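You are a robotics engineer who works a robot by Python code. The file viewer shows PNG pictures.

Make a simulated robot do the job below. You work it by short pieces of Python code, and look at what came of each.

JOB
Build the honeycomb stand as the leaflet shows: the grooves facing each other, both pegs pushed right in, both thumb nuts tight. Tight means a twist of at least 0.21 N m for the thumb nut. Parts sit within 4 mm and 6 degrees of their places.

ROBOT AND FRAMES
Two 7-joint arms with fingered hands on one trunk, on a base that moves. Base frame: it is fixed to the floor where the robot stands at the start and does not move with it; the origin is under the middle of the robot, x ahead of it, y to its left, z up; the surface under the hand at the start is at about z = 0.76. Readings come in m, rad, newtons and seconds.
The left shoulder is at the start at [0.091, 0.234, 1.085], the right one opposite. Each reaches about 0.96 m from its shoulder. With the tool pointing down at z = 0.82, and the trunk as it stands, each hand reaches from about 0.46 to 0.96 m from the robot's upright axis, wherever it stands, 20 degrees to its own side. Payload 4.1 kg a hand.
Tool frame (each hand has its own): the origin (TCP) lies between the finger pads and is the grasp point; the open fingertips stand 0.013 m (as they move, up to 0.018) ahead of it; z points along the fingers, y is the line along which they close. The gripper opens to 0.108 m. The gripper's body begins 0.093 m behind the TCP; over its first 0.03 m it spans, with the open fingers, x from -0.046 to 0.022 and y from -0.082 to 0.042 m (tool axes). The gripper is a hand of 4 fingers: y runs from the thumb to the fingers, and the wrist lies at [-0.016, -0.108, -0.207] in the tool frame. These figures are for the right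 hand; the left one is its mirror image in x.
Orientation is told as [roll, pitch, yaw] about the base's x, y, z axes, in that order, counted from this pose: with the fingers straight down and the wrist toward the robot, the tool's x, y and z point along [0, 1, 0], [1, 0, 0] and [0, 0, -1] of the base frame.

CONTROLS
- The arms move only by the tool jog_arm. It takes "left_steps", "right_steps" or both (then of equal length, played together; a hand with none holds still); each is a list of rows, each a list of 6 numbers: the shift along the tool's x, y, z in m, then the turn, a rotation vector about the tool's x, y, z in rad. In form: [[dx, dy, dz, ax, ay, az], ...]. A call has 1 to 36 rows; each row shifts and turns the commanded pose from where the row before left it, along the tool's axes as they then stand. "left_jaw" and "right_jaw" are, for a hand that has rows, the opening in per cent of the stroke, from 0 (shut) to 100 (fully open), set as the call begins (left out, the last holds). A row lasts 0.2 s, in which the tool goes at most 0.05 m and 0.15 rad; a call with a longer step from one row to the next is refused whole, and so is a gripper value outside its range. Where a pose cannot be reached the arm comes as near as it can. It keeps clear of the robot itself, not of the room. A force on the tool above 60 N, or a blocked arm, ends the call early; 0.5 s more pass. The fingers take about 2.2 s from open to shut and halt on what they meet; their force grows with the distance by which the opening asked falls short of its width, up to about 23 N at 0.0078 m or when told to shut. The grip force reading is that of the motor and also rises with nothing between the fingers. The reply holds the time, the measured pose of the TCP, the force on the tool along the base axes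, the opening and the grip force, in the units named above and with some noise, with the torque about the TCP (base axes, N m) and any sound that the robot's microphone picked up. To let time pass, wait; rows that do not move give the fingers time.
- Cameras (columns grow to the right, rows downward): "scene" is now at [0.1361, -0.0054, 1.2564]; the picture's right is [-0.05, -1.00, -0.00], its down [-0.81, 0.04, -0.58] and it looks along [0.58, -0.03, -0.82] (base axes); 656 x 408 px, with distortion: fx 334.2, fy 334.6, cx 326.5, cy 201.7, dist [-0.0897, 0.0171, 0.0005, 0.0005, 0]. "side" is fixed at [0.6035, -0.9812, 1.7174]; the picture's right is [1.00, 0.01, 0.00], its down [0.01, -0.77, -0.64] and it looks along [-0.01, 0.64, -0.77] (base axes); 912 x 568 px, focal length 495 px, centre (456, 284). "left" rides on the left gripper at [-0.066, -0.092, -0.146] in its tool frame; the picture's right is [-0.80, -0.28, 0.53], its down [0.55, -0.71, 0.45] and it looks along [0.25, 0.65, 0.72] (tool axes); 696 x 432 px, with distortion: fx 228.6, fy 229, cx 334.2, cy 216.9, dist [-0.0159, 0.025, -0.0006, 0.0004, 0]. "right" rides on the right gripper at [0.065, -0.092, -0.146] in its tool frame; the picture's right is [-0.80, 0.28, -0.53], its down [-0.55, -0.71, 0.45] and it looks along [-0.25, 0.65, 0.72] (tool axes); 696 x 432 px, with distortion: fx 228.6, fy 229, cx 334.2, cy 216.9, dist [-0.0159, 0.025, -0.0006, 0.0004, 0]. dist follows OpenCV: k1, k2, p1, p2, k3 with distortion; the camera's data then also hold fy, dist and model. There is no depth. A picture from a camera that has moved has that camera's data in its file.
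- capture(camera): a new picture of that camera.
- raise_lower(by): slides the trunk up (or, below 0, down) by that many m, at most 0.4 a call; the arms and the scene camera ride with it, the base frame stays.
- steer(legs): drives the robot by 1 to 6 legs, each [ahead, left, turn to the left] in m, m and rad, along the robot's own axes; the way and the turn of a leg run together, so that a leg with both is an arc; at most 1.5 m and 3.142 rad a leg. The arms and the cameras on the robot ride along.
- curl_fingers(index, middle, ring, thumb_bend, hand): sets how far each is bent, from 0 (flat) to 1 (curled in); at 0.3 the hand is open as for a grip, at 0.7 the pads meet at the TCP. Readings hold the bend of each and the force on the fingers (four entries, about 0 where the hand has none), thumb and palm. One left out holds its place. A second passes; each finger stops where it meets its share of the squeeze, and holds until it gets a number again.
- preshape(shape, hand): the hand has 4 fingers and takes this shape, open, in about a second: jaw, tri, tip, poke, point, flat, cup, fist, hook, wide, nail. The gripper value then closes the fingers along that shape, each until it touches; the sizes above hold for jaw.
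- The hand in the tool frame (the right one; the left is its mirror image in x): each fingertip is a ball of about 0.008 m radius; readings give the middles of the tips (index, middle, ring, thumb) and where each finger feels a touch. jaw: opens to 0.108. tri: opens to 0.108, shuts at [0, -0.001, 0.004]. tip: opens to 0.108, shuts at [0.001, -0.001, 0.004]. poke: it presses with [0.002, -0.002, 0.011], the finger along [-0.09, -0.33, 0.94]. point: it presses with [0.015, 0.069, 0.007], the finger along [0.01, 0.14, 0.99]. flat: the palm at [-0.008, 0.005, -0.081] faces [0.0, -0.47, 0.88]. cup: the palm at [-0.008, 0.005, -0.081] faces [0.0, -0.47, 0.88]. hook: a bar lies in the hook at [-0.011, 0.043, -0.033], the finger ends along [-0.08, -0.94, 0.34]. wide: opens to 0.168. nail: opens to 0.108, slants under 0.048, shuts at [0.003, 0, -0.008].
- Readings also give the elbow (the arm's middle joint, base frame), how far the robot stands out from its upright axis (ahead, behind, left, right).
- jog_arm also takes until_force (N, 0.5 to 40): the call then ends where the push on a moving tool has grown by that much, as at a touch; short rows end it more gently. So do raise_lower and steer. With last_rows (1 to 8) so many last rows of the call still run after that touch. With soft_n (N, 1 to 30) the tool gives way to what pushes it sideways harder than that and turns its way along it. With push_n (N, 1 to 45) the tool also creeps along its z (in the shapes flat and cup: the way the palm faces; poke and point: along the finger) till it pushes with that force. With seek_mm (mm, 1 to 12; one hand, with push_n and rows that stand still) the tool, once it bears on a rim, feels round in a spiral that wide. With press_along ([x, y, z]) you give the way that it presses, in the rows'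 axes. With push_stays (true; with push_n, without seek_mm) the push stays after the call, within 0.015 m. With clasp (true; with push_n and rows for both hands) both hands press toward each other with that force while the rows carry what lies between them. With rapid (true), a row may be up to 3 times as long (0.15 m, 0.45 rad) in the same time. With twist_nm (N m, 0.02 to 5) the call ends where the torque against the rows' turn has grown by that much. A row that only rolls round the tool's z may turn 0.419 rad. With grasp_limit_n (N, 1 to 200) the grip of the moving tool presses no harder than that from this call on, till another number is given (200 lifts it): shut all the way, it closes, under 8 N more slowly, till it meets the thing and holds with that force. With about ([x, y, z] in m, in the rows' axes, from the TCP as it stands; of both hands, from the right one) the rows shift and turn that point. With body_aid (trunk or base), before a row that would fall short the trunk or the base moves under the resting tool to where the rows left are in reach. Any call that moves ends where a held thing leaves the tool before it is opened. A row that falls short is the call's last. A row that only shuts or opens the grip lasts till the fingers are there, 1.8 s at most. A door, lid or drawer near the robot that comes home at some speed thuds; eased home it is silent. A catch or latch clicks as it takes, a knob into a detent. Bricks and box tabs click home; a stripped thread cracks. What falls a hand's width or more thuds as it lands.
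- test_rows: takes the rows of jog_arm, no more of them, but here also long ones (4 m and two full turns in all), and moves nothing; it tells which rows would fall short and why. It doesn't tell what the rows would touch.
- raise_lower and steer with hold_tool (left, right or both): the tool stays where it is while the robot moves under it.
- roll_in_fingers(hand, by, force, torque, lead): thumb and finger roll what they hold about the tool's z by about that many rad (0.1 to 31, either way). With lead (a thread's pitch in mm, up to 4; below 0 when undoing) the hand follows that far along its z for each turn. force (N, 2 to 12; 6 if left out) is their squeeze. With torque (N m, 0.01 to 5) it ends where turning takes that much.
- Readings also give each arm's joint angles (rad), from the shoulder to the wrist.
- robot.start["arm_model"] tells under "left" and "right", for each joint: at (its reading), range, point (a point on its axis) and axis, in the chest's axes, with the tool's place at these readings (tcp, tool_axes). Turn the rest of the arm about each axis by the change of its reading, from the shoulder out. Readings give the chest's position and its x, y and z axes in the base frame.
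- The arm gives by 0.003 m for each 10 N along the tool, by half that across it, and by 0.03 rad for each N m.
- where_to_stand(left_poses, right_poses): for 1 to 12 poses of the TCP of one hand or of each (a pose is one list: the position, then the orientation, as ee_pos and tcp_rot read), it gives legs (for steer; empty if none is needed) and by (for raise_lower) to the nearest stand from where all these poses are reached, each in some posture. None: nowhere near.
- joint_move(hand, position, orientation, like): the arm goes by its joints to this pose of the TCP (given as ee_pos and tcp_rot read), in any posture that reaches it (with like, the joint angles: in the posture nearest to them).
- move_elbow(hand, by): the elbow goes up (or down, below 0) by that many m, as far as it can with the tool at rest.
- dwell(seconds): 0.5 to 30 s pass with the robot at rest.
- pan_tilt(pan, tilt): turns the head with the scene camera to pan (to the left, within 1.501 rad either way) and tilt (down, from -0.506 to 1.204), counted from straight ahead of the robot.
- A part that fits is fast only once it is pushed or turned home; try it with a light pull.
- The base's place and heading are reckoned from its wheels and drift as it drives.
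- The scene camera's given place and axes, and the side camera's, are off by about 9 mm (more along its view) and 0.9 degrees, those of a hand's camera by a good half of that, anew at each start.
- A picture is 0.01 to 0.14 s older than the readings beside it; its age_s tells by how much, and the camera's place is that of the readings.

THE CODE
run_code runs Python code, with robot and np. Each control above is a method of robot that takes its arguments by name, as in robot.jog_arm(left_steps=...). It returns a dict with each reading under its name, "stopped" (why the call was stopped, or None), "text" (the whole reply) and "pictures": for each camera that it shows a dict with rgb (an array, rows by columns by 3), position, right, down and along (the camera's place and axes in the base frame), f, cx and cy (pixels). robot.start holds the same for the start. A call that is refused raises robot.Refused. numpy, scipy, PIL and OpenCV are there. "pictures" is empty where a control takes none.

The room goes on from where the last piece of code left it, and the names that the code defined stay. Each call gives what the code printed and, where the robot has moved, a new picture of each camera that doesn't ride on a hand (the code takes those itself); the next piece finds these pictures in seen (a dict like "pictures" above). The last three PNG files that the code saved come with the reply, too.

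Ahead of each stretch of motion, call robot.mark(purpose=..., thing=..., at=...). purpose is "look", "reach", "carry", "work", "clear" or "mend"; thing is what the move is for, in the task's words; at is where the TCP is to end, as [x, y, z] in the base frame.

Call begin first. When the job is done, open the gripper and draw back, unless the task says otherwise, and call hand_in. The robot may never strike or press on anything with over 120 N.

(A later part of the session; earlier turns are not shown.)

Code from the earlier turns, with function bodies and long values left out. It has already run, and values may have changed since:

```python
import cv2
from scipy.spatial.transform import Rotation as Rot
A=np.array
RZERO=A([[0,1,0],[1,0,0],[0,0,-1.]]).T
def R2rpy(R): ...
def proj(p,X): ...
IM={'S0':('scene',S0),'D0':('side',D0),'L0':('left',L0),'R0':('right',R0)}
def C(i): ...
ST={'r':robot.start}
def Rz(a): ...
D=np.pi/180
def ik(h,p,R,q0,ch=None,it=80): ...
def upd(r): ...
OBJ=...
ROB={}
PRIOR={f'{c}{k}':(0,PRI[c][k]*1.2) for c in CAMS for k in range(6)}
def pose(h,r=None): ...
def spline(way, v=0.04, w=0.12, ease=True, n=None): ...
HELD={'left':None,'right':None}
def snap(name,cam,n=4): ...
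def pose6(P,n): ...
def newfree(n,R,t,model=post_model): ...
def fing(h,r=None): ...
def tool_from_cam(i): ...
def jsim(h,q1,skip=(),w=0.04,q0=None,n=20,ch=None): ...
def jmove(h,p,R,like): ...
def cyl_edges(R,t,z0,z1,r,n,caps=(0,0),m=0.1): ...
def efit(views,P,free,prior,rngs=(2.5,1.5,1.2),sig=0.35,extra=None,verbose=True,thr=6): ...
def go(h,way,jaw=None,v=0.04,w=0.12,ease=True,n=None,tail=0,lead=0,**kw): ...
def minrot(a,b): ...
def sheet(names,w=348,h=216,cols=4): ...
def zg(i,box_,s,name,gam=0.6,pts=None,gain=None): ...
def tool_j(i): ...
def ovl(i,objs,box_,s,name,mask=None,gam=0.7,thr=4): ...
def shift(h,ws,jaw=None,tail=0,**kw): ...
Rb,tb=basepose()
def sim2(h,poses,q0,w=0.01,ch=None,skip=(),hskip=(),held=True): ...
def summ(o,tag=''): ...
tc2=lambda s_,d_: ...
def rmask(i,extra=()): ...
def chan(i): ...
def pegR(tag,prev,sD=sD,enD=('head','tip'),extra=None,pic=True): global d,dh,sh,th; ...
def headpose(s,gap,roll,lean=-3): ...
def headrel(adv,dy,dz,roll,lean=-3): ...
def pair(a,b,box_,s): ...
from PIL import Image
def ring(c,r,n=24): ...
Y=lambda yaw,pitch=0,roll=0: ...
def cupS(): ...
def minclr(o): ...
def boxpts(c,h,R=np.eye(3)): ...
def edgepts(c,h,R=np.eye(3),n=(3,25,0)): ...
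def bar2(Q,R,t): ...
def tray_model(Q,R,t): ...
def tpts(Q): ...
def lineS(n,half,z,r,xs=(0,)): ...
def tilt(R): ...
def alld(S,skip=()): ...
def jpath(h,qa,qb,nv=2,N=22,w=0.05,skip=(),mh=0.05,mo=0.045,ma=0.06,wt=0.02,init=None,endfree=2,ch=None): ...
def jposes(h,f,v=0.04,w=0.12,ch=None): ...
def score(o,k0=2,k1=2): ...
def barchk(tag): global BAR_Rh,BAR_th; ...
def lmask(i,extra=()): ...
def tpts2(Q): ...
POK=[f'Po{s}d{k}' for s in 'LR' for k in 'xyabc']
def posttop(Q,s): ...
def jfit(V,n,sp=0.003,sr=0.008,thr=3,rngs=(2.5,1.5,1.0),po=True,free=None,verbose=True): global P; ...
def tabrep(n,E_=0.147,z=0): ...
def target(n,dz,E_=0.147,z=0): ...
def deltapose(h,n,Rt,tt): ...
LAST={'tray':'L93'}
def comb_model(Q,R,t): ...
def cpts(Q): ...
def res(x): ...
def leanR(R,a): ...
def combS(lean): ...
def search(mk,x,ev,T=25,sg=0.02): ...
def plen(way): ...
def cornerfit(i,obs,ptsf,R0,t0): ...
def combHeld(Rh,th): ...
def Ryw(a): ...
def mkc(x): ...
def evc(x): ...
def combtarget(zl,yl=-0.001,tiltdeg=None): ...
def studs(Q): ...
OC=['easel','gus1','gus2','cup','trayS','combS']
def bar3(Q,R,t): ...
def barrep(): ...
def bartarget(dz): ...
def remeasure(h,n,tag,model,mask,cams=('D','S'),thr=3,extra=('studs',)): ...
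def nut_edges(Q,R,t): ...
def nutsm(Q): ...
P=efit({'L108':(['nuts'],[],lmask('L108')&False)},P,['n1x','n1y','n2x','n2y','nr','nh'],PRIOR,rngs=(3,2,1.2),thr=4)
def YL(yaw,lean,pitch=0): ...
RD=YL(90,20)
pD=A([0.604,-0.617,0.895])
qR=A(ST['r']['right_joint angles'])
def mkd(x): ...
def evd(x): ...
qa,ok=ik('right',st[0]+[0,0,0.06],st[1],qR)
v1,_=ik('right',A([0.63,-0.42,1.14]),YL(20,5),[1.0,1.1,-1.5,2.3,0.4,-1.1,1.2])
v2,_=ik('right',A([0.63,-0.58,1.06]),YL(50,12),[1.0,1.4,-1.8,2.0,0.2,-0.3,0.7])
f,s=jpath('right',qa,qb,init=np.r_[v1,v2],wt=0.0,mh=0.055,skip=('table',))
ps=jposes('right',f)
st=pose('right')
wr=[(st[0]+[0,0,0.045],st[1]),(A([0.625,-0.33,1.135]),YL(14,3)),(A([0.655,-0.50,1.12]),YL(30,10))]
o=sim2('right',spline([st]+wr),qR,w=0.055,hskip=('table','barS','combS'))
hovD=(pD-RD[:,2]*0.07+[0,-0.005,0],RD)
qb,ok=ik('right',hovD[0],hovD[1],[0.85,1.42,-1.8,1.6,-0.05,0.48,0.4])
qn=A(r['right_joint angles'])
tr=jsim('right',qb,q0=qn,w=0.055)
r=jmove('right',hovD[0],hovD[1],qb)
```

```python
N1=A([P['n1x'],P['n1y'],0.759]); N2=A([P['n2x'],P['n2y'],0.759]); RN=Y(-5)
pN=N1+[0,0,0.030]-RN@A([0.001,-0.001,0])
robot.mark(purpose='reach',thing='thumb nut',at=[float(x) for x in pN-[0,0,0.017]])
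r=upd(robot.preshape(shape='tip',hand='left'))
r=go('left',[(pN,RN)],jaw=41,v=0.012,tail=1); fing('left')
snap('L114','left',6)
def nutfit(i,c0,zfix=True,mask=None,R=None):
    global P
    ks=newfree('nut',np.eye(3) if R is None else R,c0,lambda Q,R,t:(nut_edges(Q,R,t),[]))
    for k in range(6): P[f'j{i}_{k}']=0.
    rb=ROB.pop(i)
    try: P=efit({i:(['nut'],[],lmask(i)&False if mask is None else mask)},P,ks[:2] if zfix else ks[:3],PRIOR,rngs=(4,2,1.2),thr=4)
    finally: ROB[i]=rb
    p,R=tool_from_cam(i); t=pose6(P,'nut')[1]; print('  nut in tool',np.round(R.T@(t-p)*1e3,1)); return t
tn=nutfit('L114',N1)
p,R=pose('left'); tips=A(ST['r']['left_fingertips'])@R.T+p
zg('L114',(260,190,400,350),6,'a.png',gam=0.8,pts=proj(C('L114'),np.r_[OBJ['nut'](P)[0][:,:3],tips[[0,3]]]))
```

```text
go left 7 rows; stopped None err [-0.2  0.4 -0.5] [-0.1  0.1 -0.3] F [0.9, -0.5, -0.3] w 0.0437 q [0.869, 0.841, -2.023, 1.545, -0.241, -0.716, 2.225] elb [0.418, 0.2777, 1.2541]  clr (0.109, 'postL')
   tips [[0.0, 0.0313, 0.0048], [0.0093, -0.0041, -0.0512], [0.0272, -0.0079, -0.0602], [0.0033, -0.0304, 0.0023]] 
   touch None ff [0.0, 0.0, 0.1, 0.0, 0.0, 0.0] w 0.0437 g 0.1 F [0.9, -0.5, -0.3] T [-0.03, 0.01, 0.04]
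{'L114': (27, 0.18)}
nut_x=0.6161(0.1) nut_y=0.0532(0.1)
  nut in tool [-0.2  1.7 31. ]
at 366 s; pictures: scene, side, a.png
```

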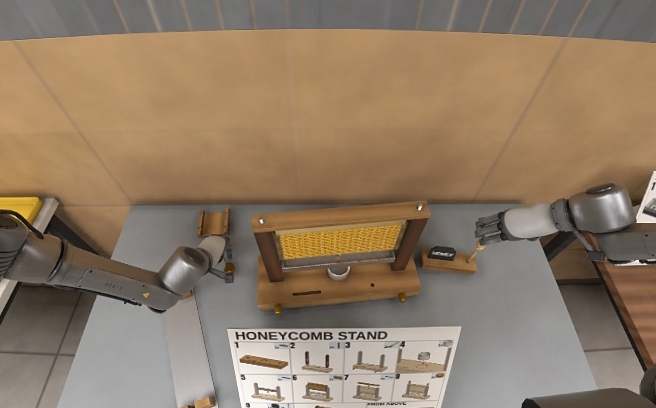

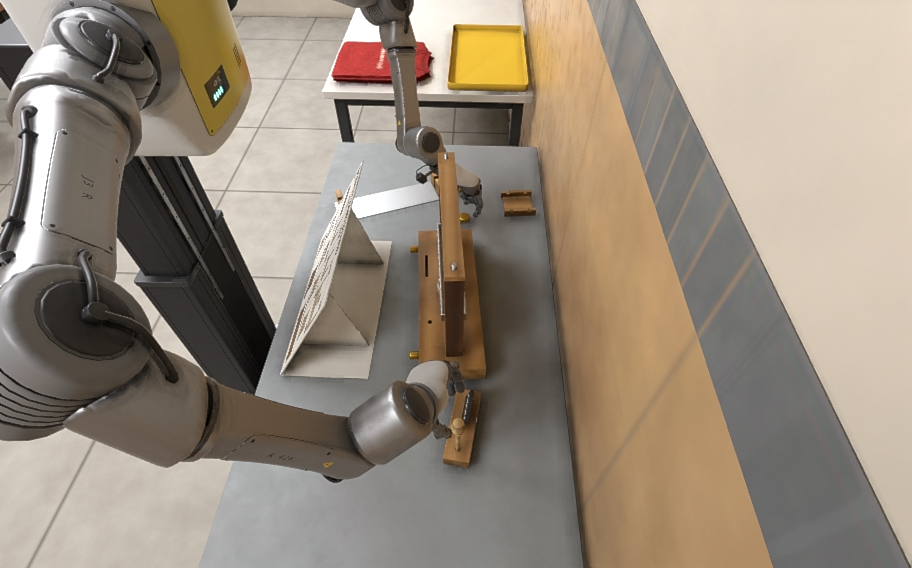

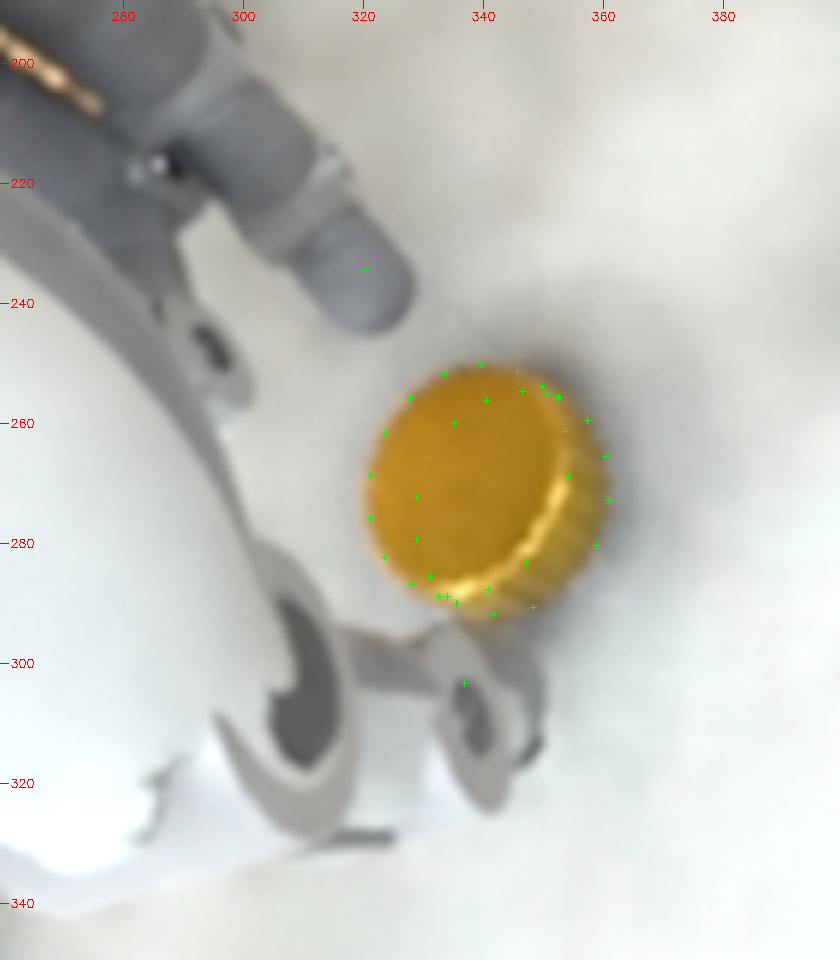

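```python
p,R=pose('left'); d=R@A([-0.0012,0.0025,0])
r=shift('left',[d*0.5+[0,0,-0.005]]*2+[[0,0,-0.004]]+[[0,0,-0.002]]*4,until_force=2); fing('left'); print(pose('left')[0])
r=upd(robot.jog_arm(left_steps=[[0]*6]*5,left_jaw=0,grasp_limit_n=8,push_n=1.5)); print(r['time'],r['stopped']); fing('left'); print(pose('left')[0])
snap('L115','left',6); tn=nutfit('L115',tn,mask=lmask('L115'))
p,R=pose('left'); tips=A(ST['r']['left_fingertips'])@R.T+p
zg('L115',(260,190,400,350),6,'a.png',gam=0.8,pts=proj(C('L115'),np.r_[OBJ['nut'](P)[0][:,:3],tips[[0,3]]]))
```

```text
shift left moved [  3.3  -1.4 -16.3] stopped stopped in row 6 (left hand): the force on the tool changed by as much as was asked; the commanded pose now lies on the row's line, as far along as the tool got F [-0.3, 0.8, 1.1] T [-0.02, -0.01, -0.01] w 0.0435 
   tips [[0.0, 0.0313, 0.0048], [0.0093, -0.0041, -0.0512], [0.0272, -0.0079, -0.0602], [0.0033, -0.0304, 0.0023]] 
   touch [[-0.0033, 0.0324, 0.0124], None, None, None] ff [0.5, 0.0, 0.1, 0.1, 0.1, 0.1] w 0.0435 g 0.0 F [-0.3, 0.8, 1.1] T [-0.02, -0.01, -0.01]
[0.6181 0.0507 0.7722]
370.5 None
   tips [[0.0001, 0.019, 0.0049], [0.0092, -0.0016, -0.0641], [0.0274, -0.0037, -0.0704], [0.0009, -0.0231, 0.0031]] 
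   touch [[0.0003, 0.0148, 0.0061], None, None, [0.001, -0.0175, 0.0029]] ff [9.3, 0.0, 0.1, 0.1, 7.8, 0.0] w 0.0249 g 7.8 F [0.08, -0.12, 1.82] T [0.01, -0.03, -0.01]
[0.6178 0.0503 0.7723]
{'L115': (24, 0.3)}
nut_x=0.6161(0.1) nut_y=0.0514(0.1)
  nut in tool [ 0.2  0.1 13.7]
at 370 s; pictures: scene, side, a.png
```

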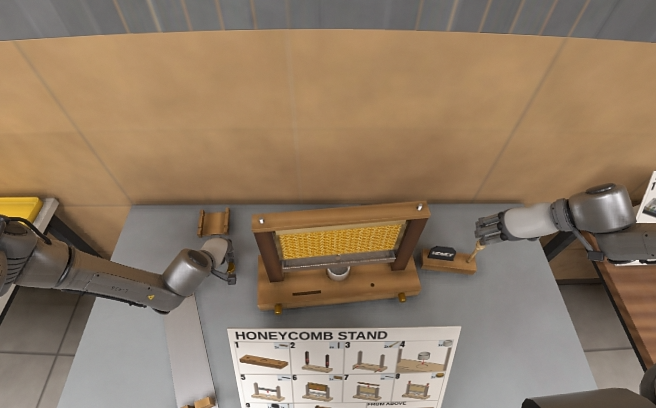

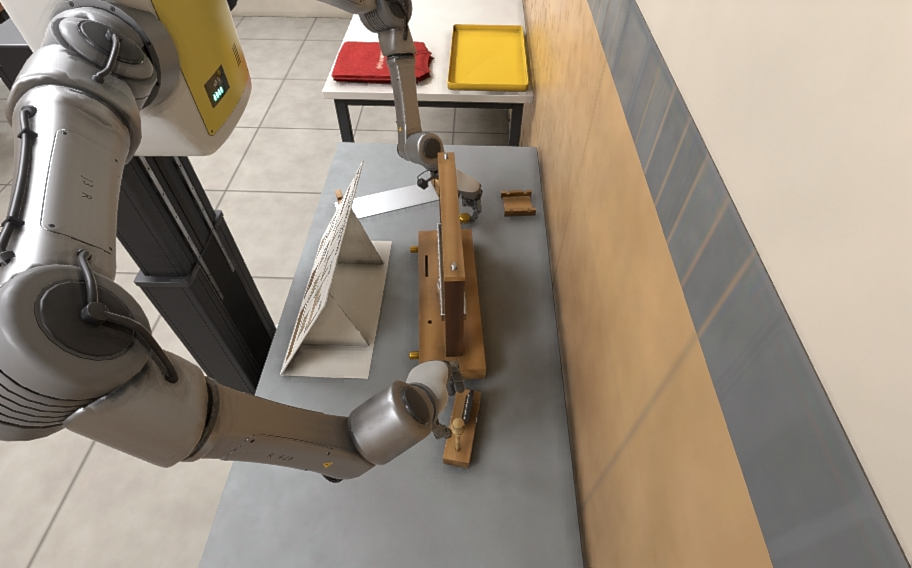

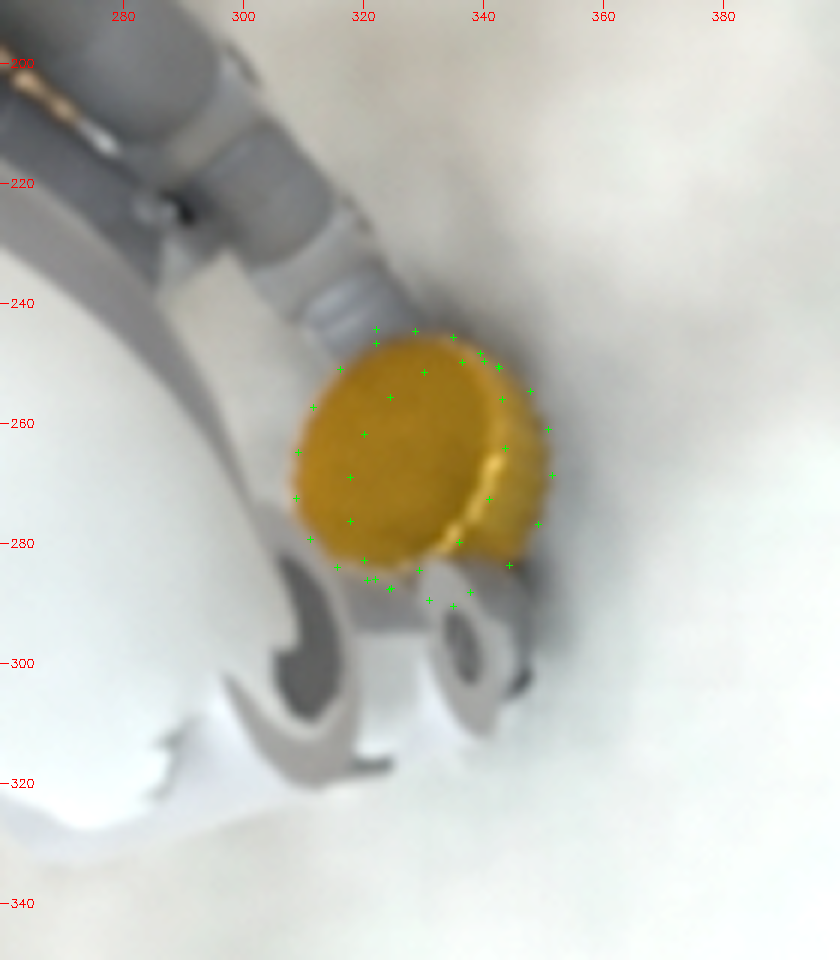

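```python
SL=posttop(P,'L')[0]; SR=posttop(P,'R')[0]
robot.mark(purpose='carry',thing='thumb nut',at=[float(SL[0]),float(SL[1]),1.095])
r=shift('left',[[0,0,0.005],[0,0,0.008],[0,0,0.008],[0,0,0.008]]); fing('left')
snap('L116','left',8)
NM=lmask('L116')&False; m_=np.zeros(NM.shape,np.uint8); cv2.fillPoly(m_,[A([(290,268),(303,270),(313,280),(318,287),(327,287),(330,279),(343,279),(351,290),(350,320),(290,320)],np.int32)],1); NM=m_>0
def nutpose(i,Rh,th,mask,rngs=(3,2,1.2),verbose=True):
    global P
    p,R=tool_from_cam(i); ks=newfree('nut',R@Rh,p+R@th,lambda Q,R,t:(cyl_edges(R,t,0,Q['nh'],Q['nr'],3,caps=(32,32),m=0.3),[]))
    for k in range(6): P[f'j{i}_{k}']=0.
    rb=ROB.pop(i)
    try: P=efit({i:(['nut'],[],mask)},P,ks[:5],PRIOR,rngs=rngs,thr=3,verbose=verbose)
    finally: ROB[i]=rb
    Rw,t=pose6(P,'nut'); print('  nut base in tool',np.round(R.T@(t-p)*1e3,1),'axis in tool',np.round(R.T@Rw[:,2],3)); return R.T@Rw,R.T@(t-p)
NRh,Nth=nutpose('L116',RN.T,A([0.0002,0.0001,0.0137]),NM)
ovl('L116',['nut'],(280,215,380,320),10,'a.png',mask=NM)
```

```text
shift left moved [-0.9  0.7 28.1] stopped None F [-0.5, 0.5, -0.3] T [0.04, 0.01, -0.01] w 0.025 
   tips [[0.0002, 0.0191, 0.0049], [0.0092, -0.0016, -0.0641], [0.0274, -0.0037, -0.0704], [0.0009, -0.0231, 0.0031]] 
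   touch [[0.0012, 0.0143, 0.0039], None, None, [0.0002, -0.0164, 0.003]] ff [7.2, 0.0, 0.1, 0.0, 7.2, 0.0] w 0.025 g 7.6 F [-0.5, 0.5, -0.3] T [0.04, 0.01, -0.01]
{'L116': (35, 0.2)}
nut_x=0.6169(0.9) nut_y=0.0509(0.5) nut_z=0.7873(1.2) nut_a=-0.0005(22.5) nut_b=0.0465(25.0)
  nut base in tool [ 0.7 -0.  14. ] axis in tool [ 0.005  0.046 -0.999]
at 372 s; pictures: scene, side, a.png
```

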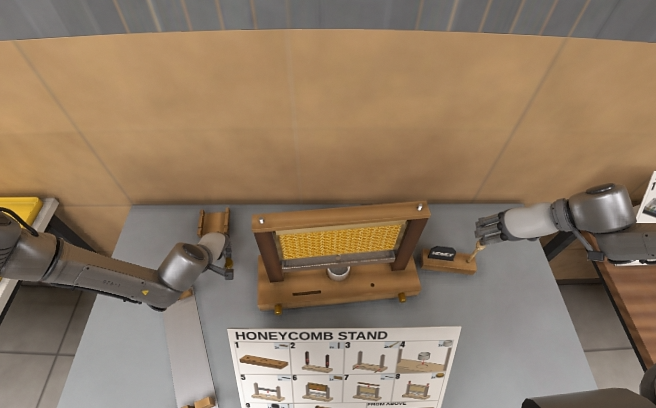

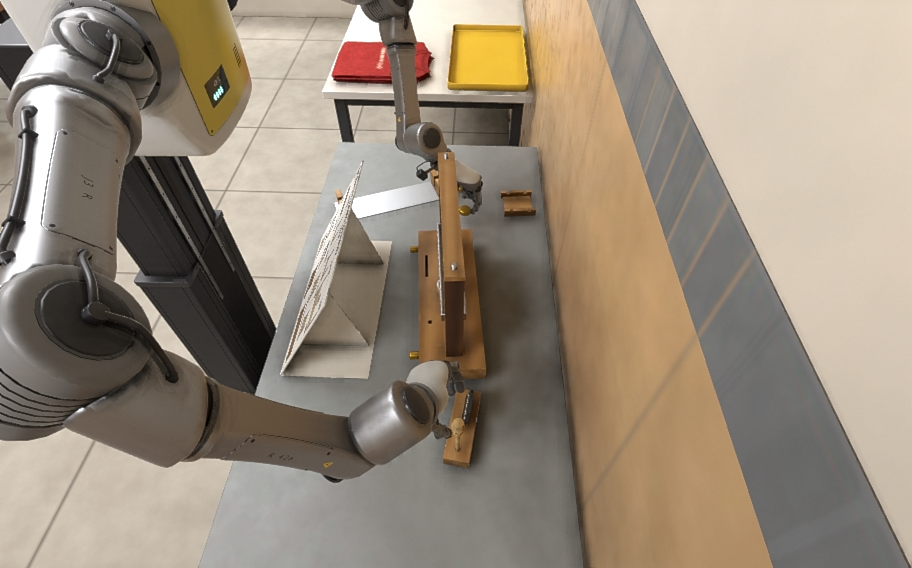

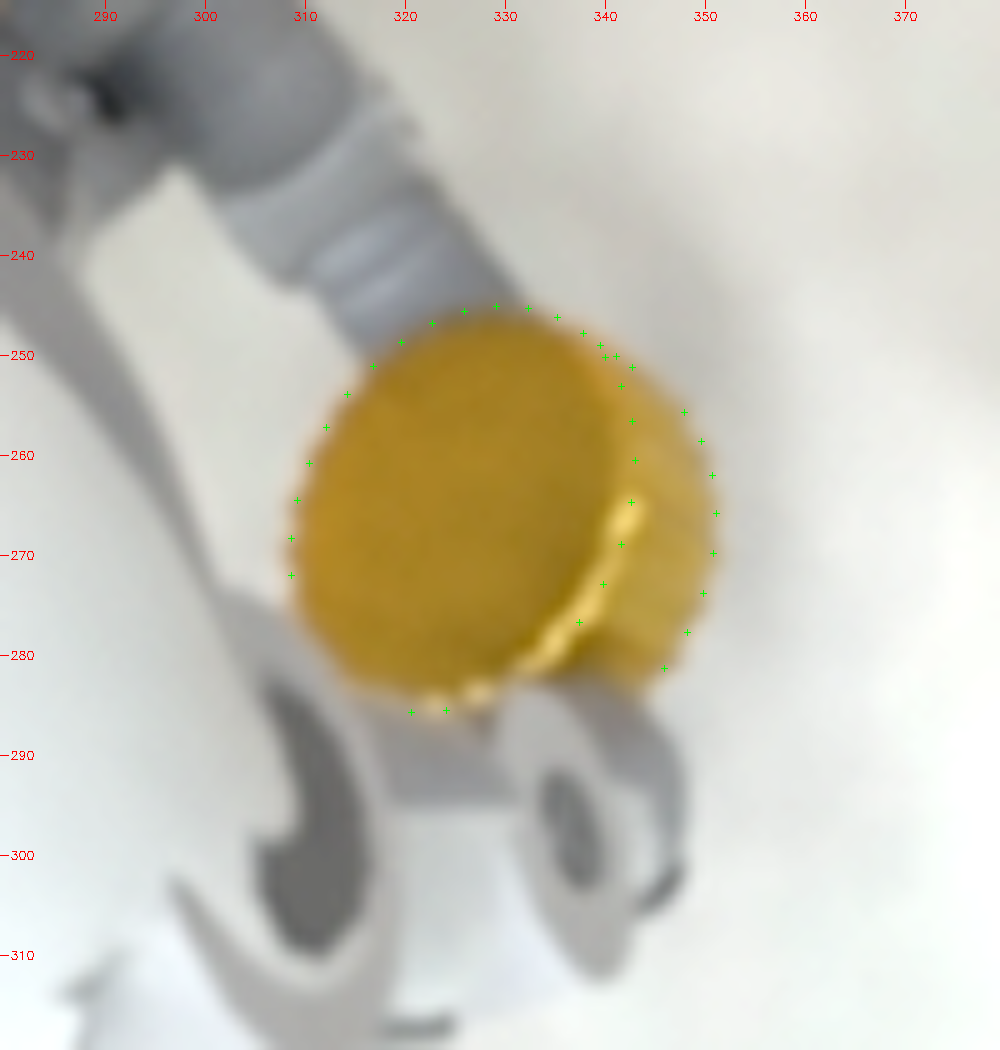

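```python
NRh=minrot(A([0,0,-1.]),A([0.003,0.044,-1.])/np.linalg.norm([0.003,0.044,-1.]))@RN.T if False else NRh
ax_t=A([0.003,0.044,-1.]); ax_t/=np.linalg.norm(ax_t); Nb=A([0.0006,-0.0005,0.0138])
def nutR(yaw,ax_t):
    R=Y(yaw); a=R@ax_t; v=np.cross(a,[0,0,1]); return Rot.from_rotvec(v/np.linalg.norm(v)*np.arcsin(np.linalg.norm(v))).as_matrix()@R
RS=nutR(0,ax_t); print(np.round(A(R2rpy(RS))/D,1),RS@ax_t)
tipL=posttop(P,'L')[0]+[0,0,0.023]; pS=tipL+[0,0,0.006]-RS@Nb; print(tipL,pS)
st=pose('left'); wl=[(A([0.625,0.065,0.93]),st[1]),(A([0.62,0.04,1.09]),RS),(pS+[0.012,0.04,0.035],RS),(pS,RS)]
HELD['left']=A([[0,0,0.008,0.018]])
o=sim2('left',spline([st]+wl),ST['r']['left_joint angles'],w=0.03,hskip=('nutL','studL')); summ(o[:-2]); print(np.round(o[-1][0],2))
if minclr(o[:-2])>0.015:
    r=go('left',wl,tail=1); fing('left'); print([l for l in r['text'].split('\n') if 'allow' in l])
    for c,n in (('L','left'),('R','right'),('D','side'),('S','scene')): snap(c+'117',n,8)
    Image.fromarray(sheet(['L117','R117'],w=696,h=432,cols=2)).save('a.png')
```

```text
[ 0.2 -2.5 -0. ] [0. 0. 1.]
[ 0.5707 -0.0895  1.084 ] [ 0.5706 -0.0901  1.1038]
 12 arm (0.108, 'postL', 0) hand (0.046, 'table', 0) held (0.032, 'table', 0) bad [] marg 0.01 dq 0.11 q [ 1.56  1.01 -2.03  2.5   0.42 -1.34  2.16] elb [0.48 0.26 1.49]
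[ 1.51  0.86 -2.04  2.46  0.39 -1.41  2.24]
  go left 15 rows; stopped None err [ 0.8 -0.9  0.7] [-0.1 -0.2  0.4] F [0.2, 0.7, -0.1] w 0.0249 q [1.478, 0.874, -2.011, 2.47, 0.377, -1.443, 2.225] elb [0.5037, 0.2309, 1.4502]  clr (0.198, 'nutL')
   tips [[0.0002, 0.0191, 0.0049], [0.0092, -0.0016, -0.0641], [0.0274, -0.0037, -0.0704], [0.0009, -0.0231, 0.0031]] 
   touch [[0.0007, 0.0133, 0.0037], None, None, [-0.0002, -0.0176, 0.0025]] ff [7.3, 0.0, 0.1, 0.0, 7.3, 0.0] w 0.0249 g 8.5 F [0.2, 0.7, -0.1] T [-0.01, 0.03, 0.02]
["left joints allow a turn about the tool's z of: [6.283, -0.873]"]
at 375 s; pictures: scene, side, a.png
```

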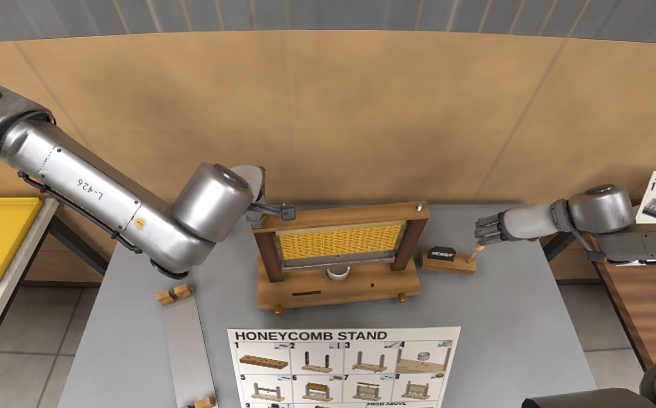

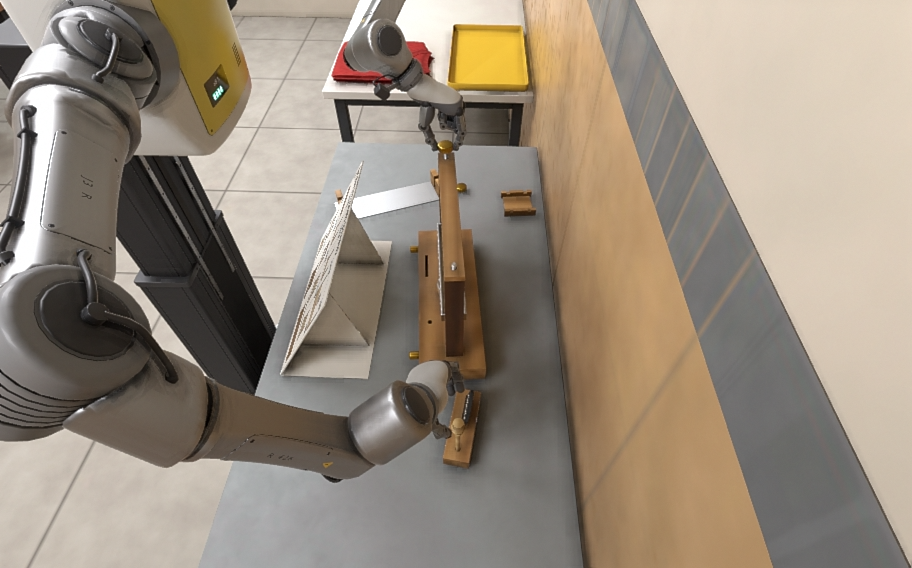

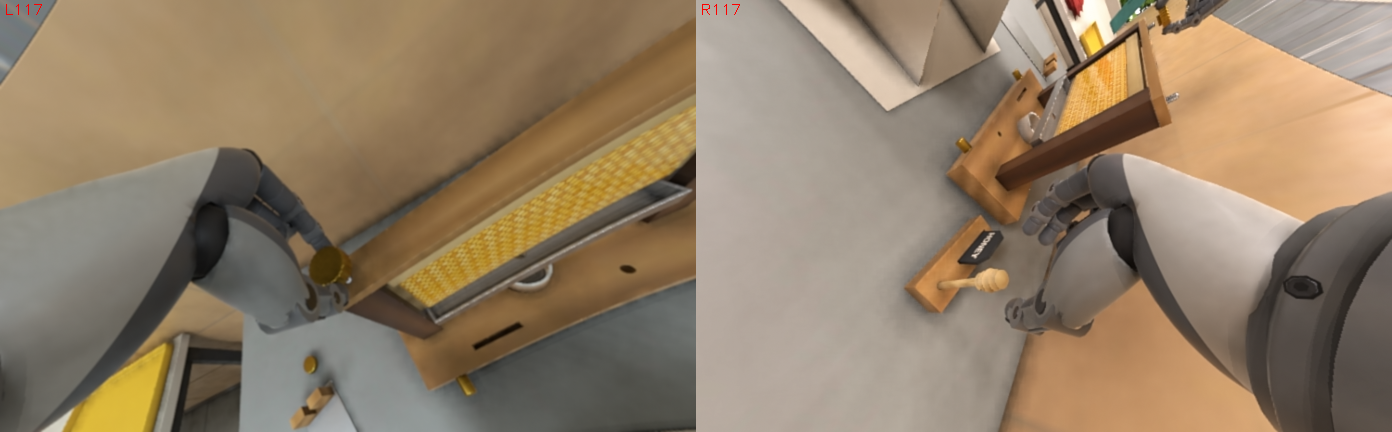

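```python
ims=[]
for i,b,s in (('L117',(295,225,385,325),6),('D117',(430,132,462,168),16),('S117',(244,196,282,236),15)):
    zg(i,b,s,'a.png',gam=0.7); im=np.array(Image.open('a.png')); ims.append(cv2.copyMakeBorder(im,0,610-im.shape[0],0,0,cv2.BORDER_CONSTANT))
Image.fromarray(np.hstack(ims)[:,:1600]).save('b.png')
Rbar_,tbar_=Rb.copy(),A([0.5817,-0.2497,1.073]); newfree('bar2',Rbar_,tbar_,bar3)
nutm=lambda Q,R,t:(cyl_edges(R,t,0,Q['nh'],Q['nr'],3,caps=(32,32),m=0.3),[(t+R@[0,0,0.006],A([0.012,0.012,0.006]),R),(t+R@[0,0,0.006],A([0.012,0.012,0.006]),R@Rz(np.pi/4))])
p,R=tool_from_cam('L117'); newfree('nut',R@minrot(A([0,0,-1.]),ax_t)@RZERO.T if False else np.eye(3),p+R@Nb,nutm)
PRIOR['nut_a']=(0,0.02); PRIOR['nut_b']=(0,0.02)
LMn=lmask('L117'); m_=np.zeros(LMn.shape,np.uint8); cv2.circle(m_,(331,264),26,1,-1); LMn=(LMn&~(m_>0))|NM
OB=['nut','bar2','studs','based','PoL','PoR']
for c in 'DS':
    for k in range(6): P[f'j{c}117_{k}']=P[f'j{c}111_{k}']
def jfit2(V,ks,sp=0.003,sr=0.008,thr=3,rngs=(3,1.8,1.2),po=True):
    global P
    jk=[f'j{i}_{k}' for i in V for k in range(6)]
    for k in jk: P.setdefault(k,0.)
    pr=dict(PRIOR); pr.update({k:(0,sp if int(k[-1])<3 else sr) for k in jk})
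    rb={i:ROB.pop(i) for i in V if IM[i][0] in('left','right') and i in ROB and len(V[i])>2}
    try: P=efit(V,P,list(ks)+(POK if po else [])+jk,pr,rngs=rngs,thr=thr)
    finally: ROB.update(rb)
    print({i:np.round([P[f'j{i}_{k}']*1e3 for k in range(6)],1).tolist() for i in V})
def nutrep(s):
    R,t=pose6(P,'nut'); top,Rp=posttop(P,s); d=t-(top+Rp@[0,0,P['sh']]); print('  nut base - stud tip (world mm)',np.round(d*1e3,2),'axis',np.round(R[:,2],3)); return d
NK=['nut_'+k for k in 'xyzab']; BK=['bar2_'+k for k in 'xyc']
jfit2({'L117':(OB,OC,LMn)},NK+BK); nutrep('L')
jfit2({'L117':(OB,OC,LMn),'D117':(OB,OC),'S117':(OB,OC)},NK+BK); nutrep('L')
ovl('L117',OB,(280,200,480,400),5,'a.png',mask=LMn)
```

```text
{'L117': (309, 0.15)}
nut_x=0.5704(1.0) nut_y=-0.0906(0.9) nut_z=1.0928(1.0) nut_a=-0.0171(14.8) nut_b=0.0100(14.6) bar2_x=0.5801(0.7) bar2_y=-0.2494(0.7) bar2_c=-0.0016(1.5) PoLdx=0.0001(0.2) PoLdy=0.0002(0.2) PoLda=-0.0018(2.5) PoLdb=0.0011(2.7) PoLdc=-0.0037(3.5) PoRdx=0.0000(0.2) PoRdy=-0.0004(0.3) PoRda=0.0011(3.9) PoRdb=-0.0020(3.4) PoRdc=0.0009(3.8)
{'L117': [2.4, 0.7, -2.4, 3.1, -9.0, 0.5]}
  nut base - stud tip (world mm) [ 0.36 -0.97  8.87] axis [0.01  0.017 1.   ]
{'L117': (310, 0.14), 'D117': (455, 0.16), 'S117': (530, 0.15)}
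nut_x=0.5692(0.5) nut_y=-0.0909(0.5) nut_z=1.0952(0.4) nut_a=-0.0481(10.7) nut_b=0.0135(12.4) bar2_x=0.5811(0.4) bar2_y=-0.2492(0.4) bar2_c=0.0005(0.8) PoLdx=0.0000(0.2) PoLdy=0.0004(0.2) PoLda=-0.0024(1.6) PoLdb=0.0024(1.8) PoLdc=-0.0037(3.3) PoRdx=0.0003(0.2) PoRdy=-0.0002(0.2) PoRda=-0.0015(1.7) PoRdb=0.0000(1.7) PoRdc=0.0013(3.4)
{'L117': [1.0, 0.2, -1.7, 0.7, -6.1, -0.9], 'D117': [1.7, 0.9, -0.1, 0.6, -1.4, 0.1], 'S117': [-1.9, 0.8, 0.6, 1.4, 1.9, -1.0]}
  nut base - stud tip (world mm) [-1.09 -1.64 11.29] axis [0.013 0.048 0.999]
at 375 s; pictures: b.png, a.png
```

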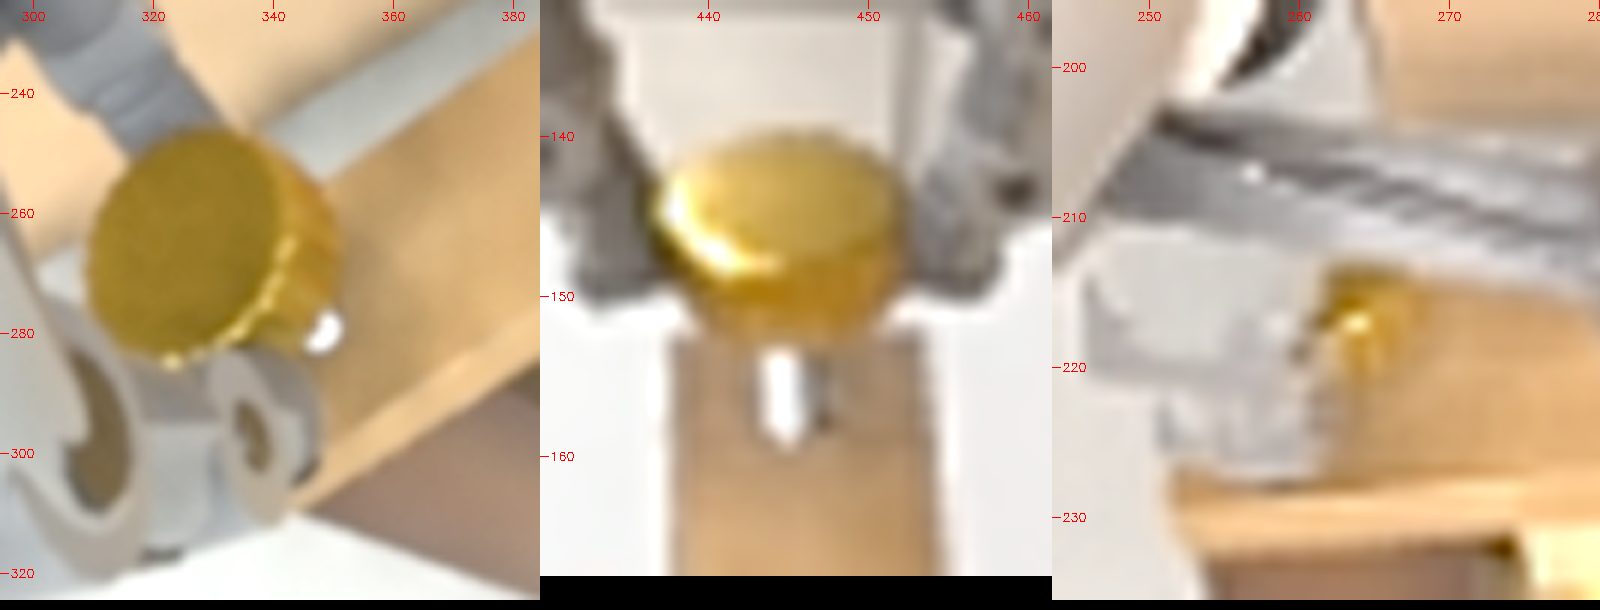

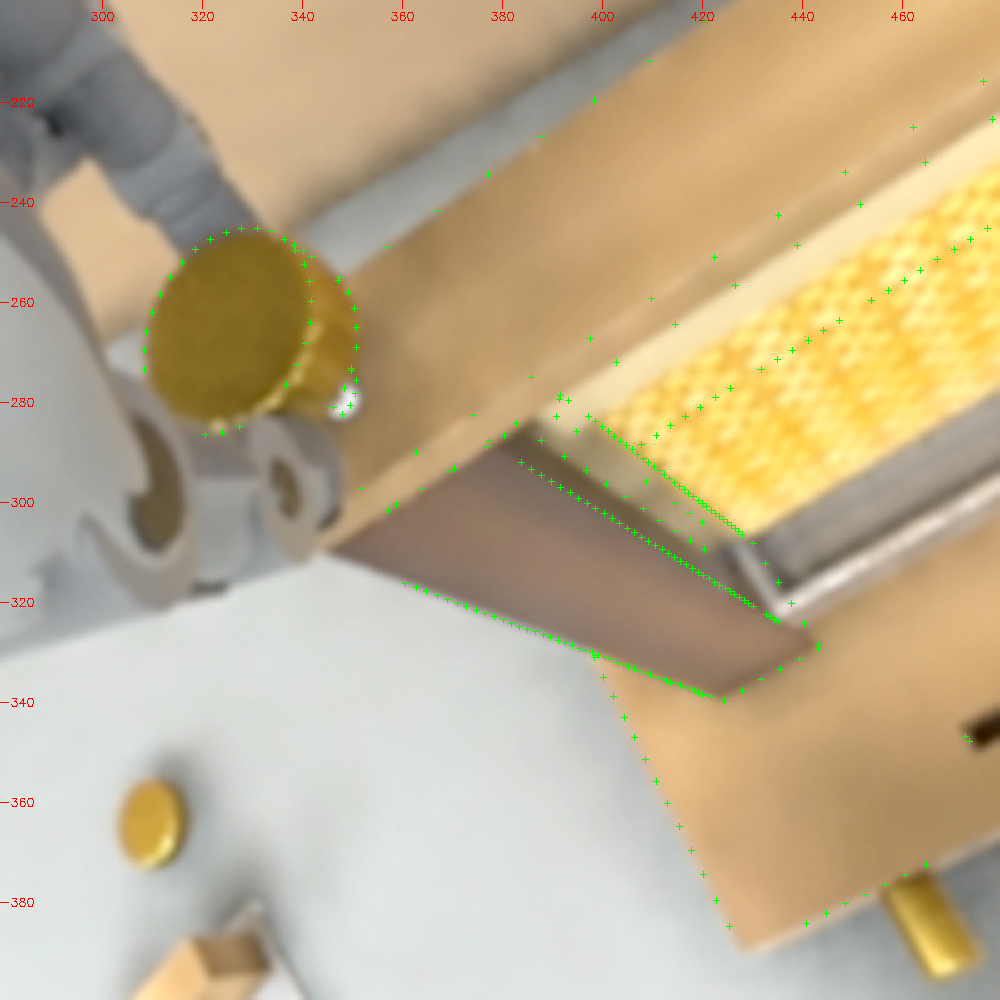

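```python
p0,R0=pose('left')
r=shift('left',[[0.0008,0.0013,-0.002],[0,0,-0.003]]+[[0,0,-0.002]]*9,until_force=2); fing('left'); print(pose('left')[0])
def nutmeasure(tag,s,cams='DS'):
    i0=LAST['nut']; R,t=pose6(P,'nut'); pj,Rj=tool_j(i0); Rh,th=Rj.T@R,Rj.T@(t-pj)
    i='L'+tag; snap(i,'left',8)
    for k in range(6): P[f'j{i}_{k}']=P[f'j{i0}_{k}']
    pj,Rj=tool_j(i); newfree('nut',np.eye(3),pj+Rj@th,nutm); PRIOR['nut_a']=(0,0.03); PRIOR['nut_b']=(0,0.03); V={i:(OB,OC,LMn)}
    for c in cams:
        j=c+tag; snap(j,{'D':'side','S':'scene','R':'right'}[c],8); V[j]=(OB,OC) if c!='R' else (OB,OC,rmask(j))
        for k in range(6): P[f'j{j}_{k}']=P.get(f'j{c}{i0[1:]}_{k}',0.)
    jfit2(V,NK+BK); LAST['nut']=i; return nutrep(s)
LAST['nut']='L117'; nutmeasure('118','L')
snap('R118','right',8)
def trio(tag,boxes):
    ims=[]
    for c,b,s in boxes:
        zg(c+tag,b,s,'a.png',gam=0.7); im=np.array(Image.open('a.png'))[:610]; ims.append(cv2.copyMakeBorder(im,0,610-im.shape[0],0,0,cv2.BORDER_CONSTANT))
    Image.fromarray(np.hstack(ims)[:,:1600]).save('b.png')
trio('118',(('L',(295,225,385,325),6),('D',(430,136,462,172),16),('R',(440,0,485,50),12)))
```

```text
shift left moved [  1.5   2.6 -12.2] stopped stopped in row 8 (left hand): the force on the tool changed by as much as was asked; the commanded pose now lies on the row's line, as far along as the tool got F [-0.3, 0.0, -0.3] T [-0.02, 0.07, -0.01] w 0.0251 
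   tips [[0.0002, 0.0191, 0.0049], [0.0092, -0.0016, -0.0641], [0.0274, -0.0037, -0.0704], [0.0009, -0.0231, 0.0031]] 
   touch [[0.0006, 0.0144, 0.0039], None, None, [-0.0004, -0.0168, 0.0032]] ff [7.3, 0.0, 0.0, 0.1, 7.9, 0.1] w 0.0251 g 7.7 F [-0.3, 0.0, -0.3] T [-0.02, 0.07, -0.01]
[ 0.5729 -0.0884  1.0923]
{'L118': (295, 0.17), 'D118': (440, 0.13), 'S118': (516, 0.15)}
nut_x=0.5697(0.6) nut_y=-0.0899(0.5) nut_z=1.0833(0.5) nut_a=-0.0551(12.2) nut_b=0.0195(14.5) bar2_x=0.5811(0.4) bar2_y=-0.2490(0.4) bar2_c=-0.0002(0.9) PoLdx=0.0003(0.2) PoLdy=0.0003(0.2) PoLda=-0.0028(1.6) PoLdb=0.0023(1.8) PoLdc=-0.0044(3.3) PoRdx=0.0002(0.2) PoRdy=-0.0001(0.2) PoRda=-0.0012(1.7) PoRdb=0.0002(1.7) PoRdc=0.0002(3.5)
{'L118': [0.6, -0.8, -2.0, 4.0, -4.9, 0.1], 'D118': [0.9, 0.6, -1.1, 0.5, -0.7, -0.3], 'S118': [-2.1, 1.4, 0.5, 2.2, 2.2, -1.0]}
  nut base - stud tip (world mm) [-0.76 -0.76 -0.7 ] axis [0.02  0.055 0.998]
at 377 s; pictures: scene, side, a.png, b.png
```

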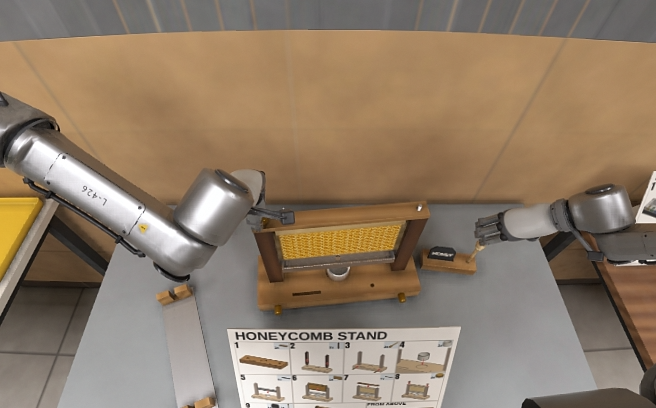

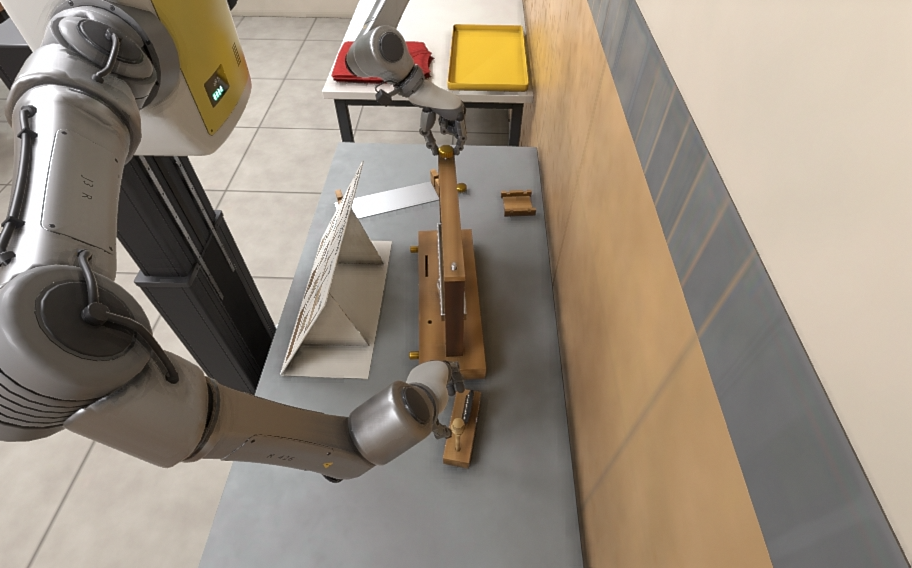

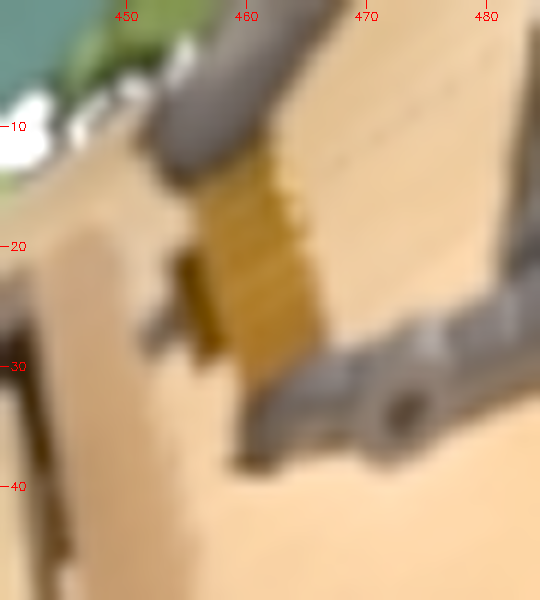

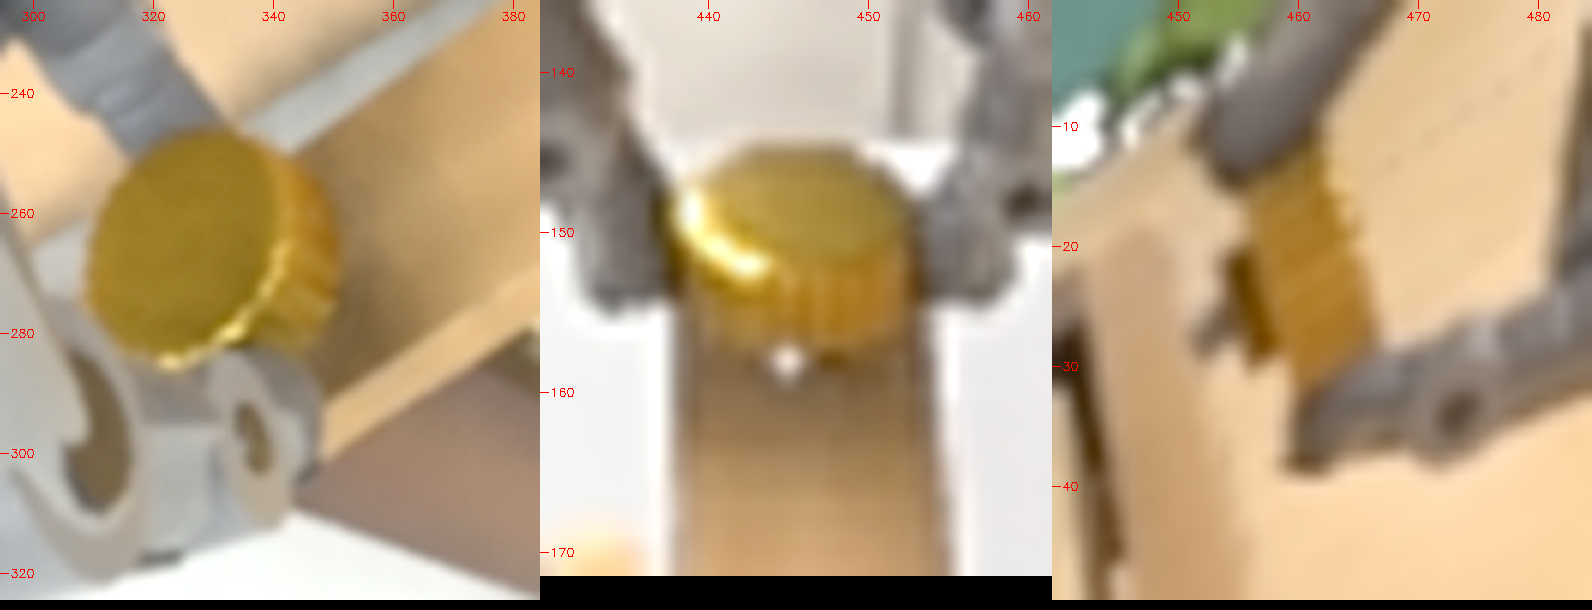

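```python
robot.mark(purpose='work',thing='thumb nut',at=[float(x) for x in pose('left')[0]-[0,0,0.006]])
p0=pose('left')[0]
r=upd(robot.roll_in_fingers(hand='left',by=6.28,force=6,torque=0.15,lead=1.25)); print(r['text'][-900:]); print(np.round((pose('left')[0]-p0)*1e3,1)); fing('left')
for c,n in (('L','left'),('R','right'),('D','side')): snap(c+'119',n,8)
trio('119',(('L',(295,225,385,325),6),('D',(430,136,462,172),16),('R',(440,0,485,50),12)))
```

```text
304]
right_ee_pos: [0.5799, -0.623, 0.9597]
right_tcp_rot: [-0.351, -0.003, 1.568]
right_force: [-0.5, 0.0, -0.5]
right_mean force: [0.1, -0.09, -0.02]
right_ft_torque: [0.04, -0.02, 0.02]
right_gripper_width: 0.0553
right_grasp_force: 0.1
right_shape: jaw
right_bend: [0.5, 0.49, 0.49, 0.5]
right_finger forces: [0.1, 0.1, 0.1, 0.1, 0.0, 0.0]
right_fingertips: [[0.0086, 0.0345, 0.004], [-0.0089, 0.0361, 0.004], [-0.0279, 0.0355, 0.0001], [-0.0027, -0.0358, 0.0031]]
right_joint angles: [0.841, 1.459, -1.796, 1.639, -0.059, 0.459, 0.407]
right_elbow: [0.2932, -0.7915, 1.407]
trunk travel left (down, up): [-0.926, 0.014]
robot x, y, heading: [0.0773, -0.1915, 0.003]
stands out: [0.679, 0.289, 0.378, 0.671]
chest position: [0.084, -0.1948, 1.4204]
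chest axes: [[1.0, -0.0015, -0.004], [0.0015, 1.0, 0.0017], [0.004, -0.0017, 1.0]]
head pan, tilt: [-0.051, 0.949]
fingers rolled: 6.283
strokes: 3
[-1.2 -0.3 -0.6]
   tips [[-0.0004, 0.0263, 0.005], [0.0088, -0.0033, -0.0514], [0.0268, -0.0065, -0.0602], [0.0024, -0.0256, 0.0021]] 
   touch None ff [0.0, 0.0, 0.0, 0.0, 0.0, 0.1] w 0.035 g 0.1 F [-0.39, -0.2, 0.14] T [0.01, 0.02, -0.04]
at 398 s; pictures: scene, side, a.png, b.png
```

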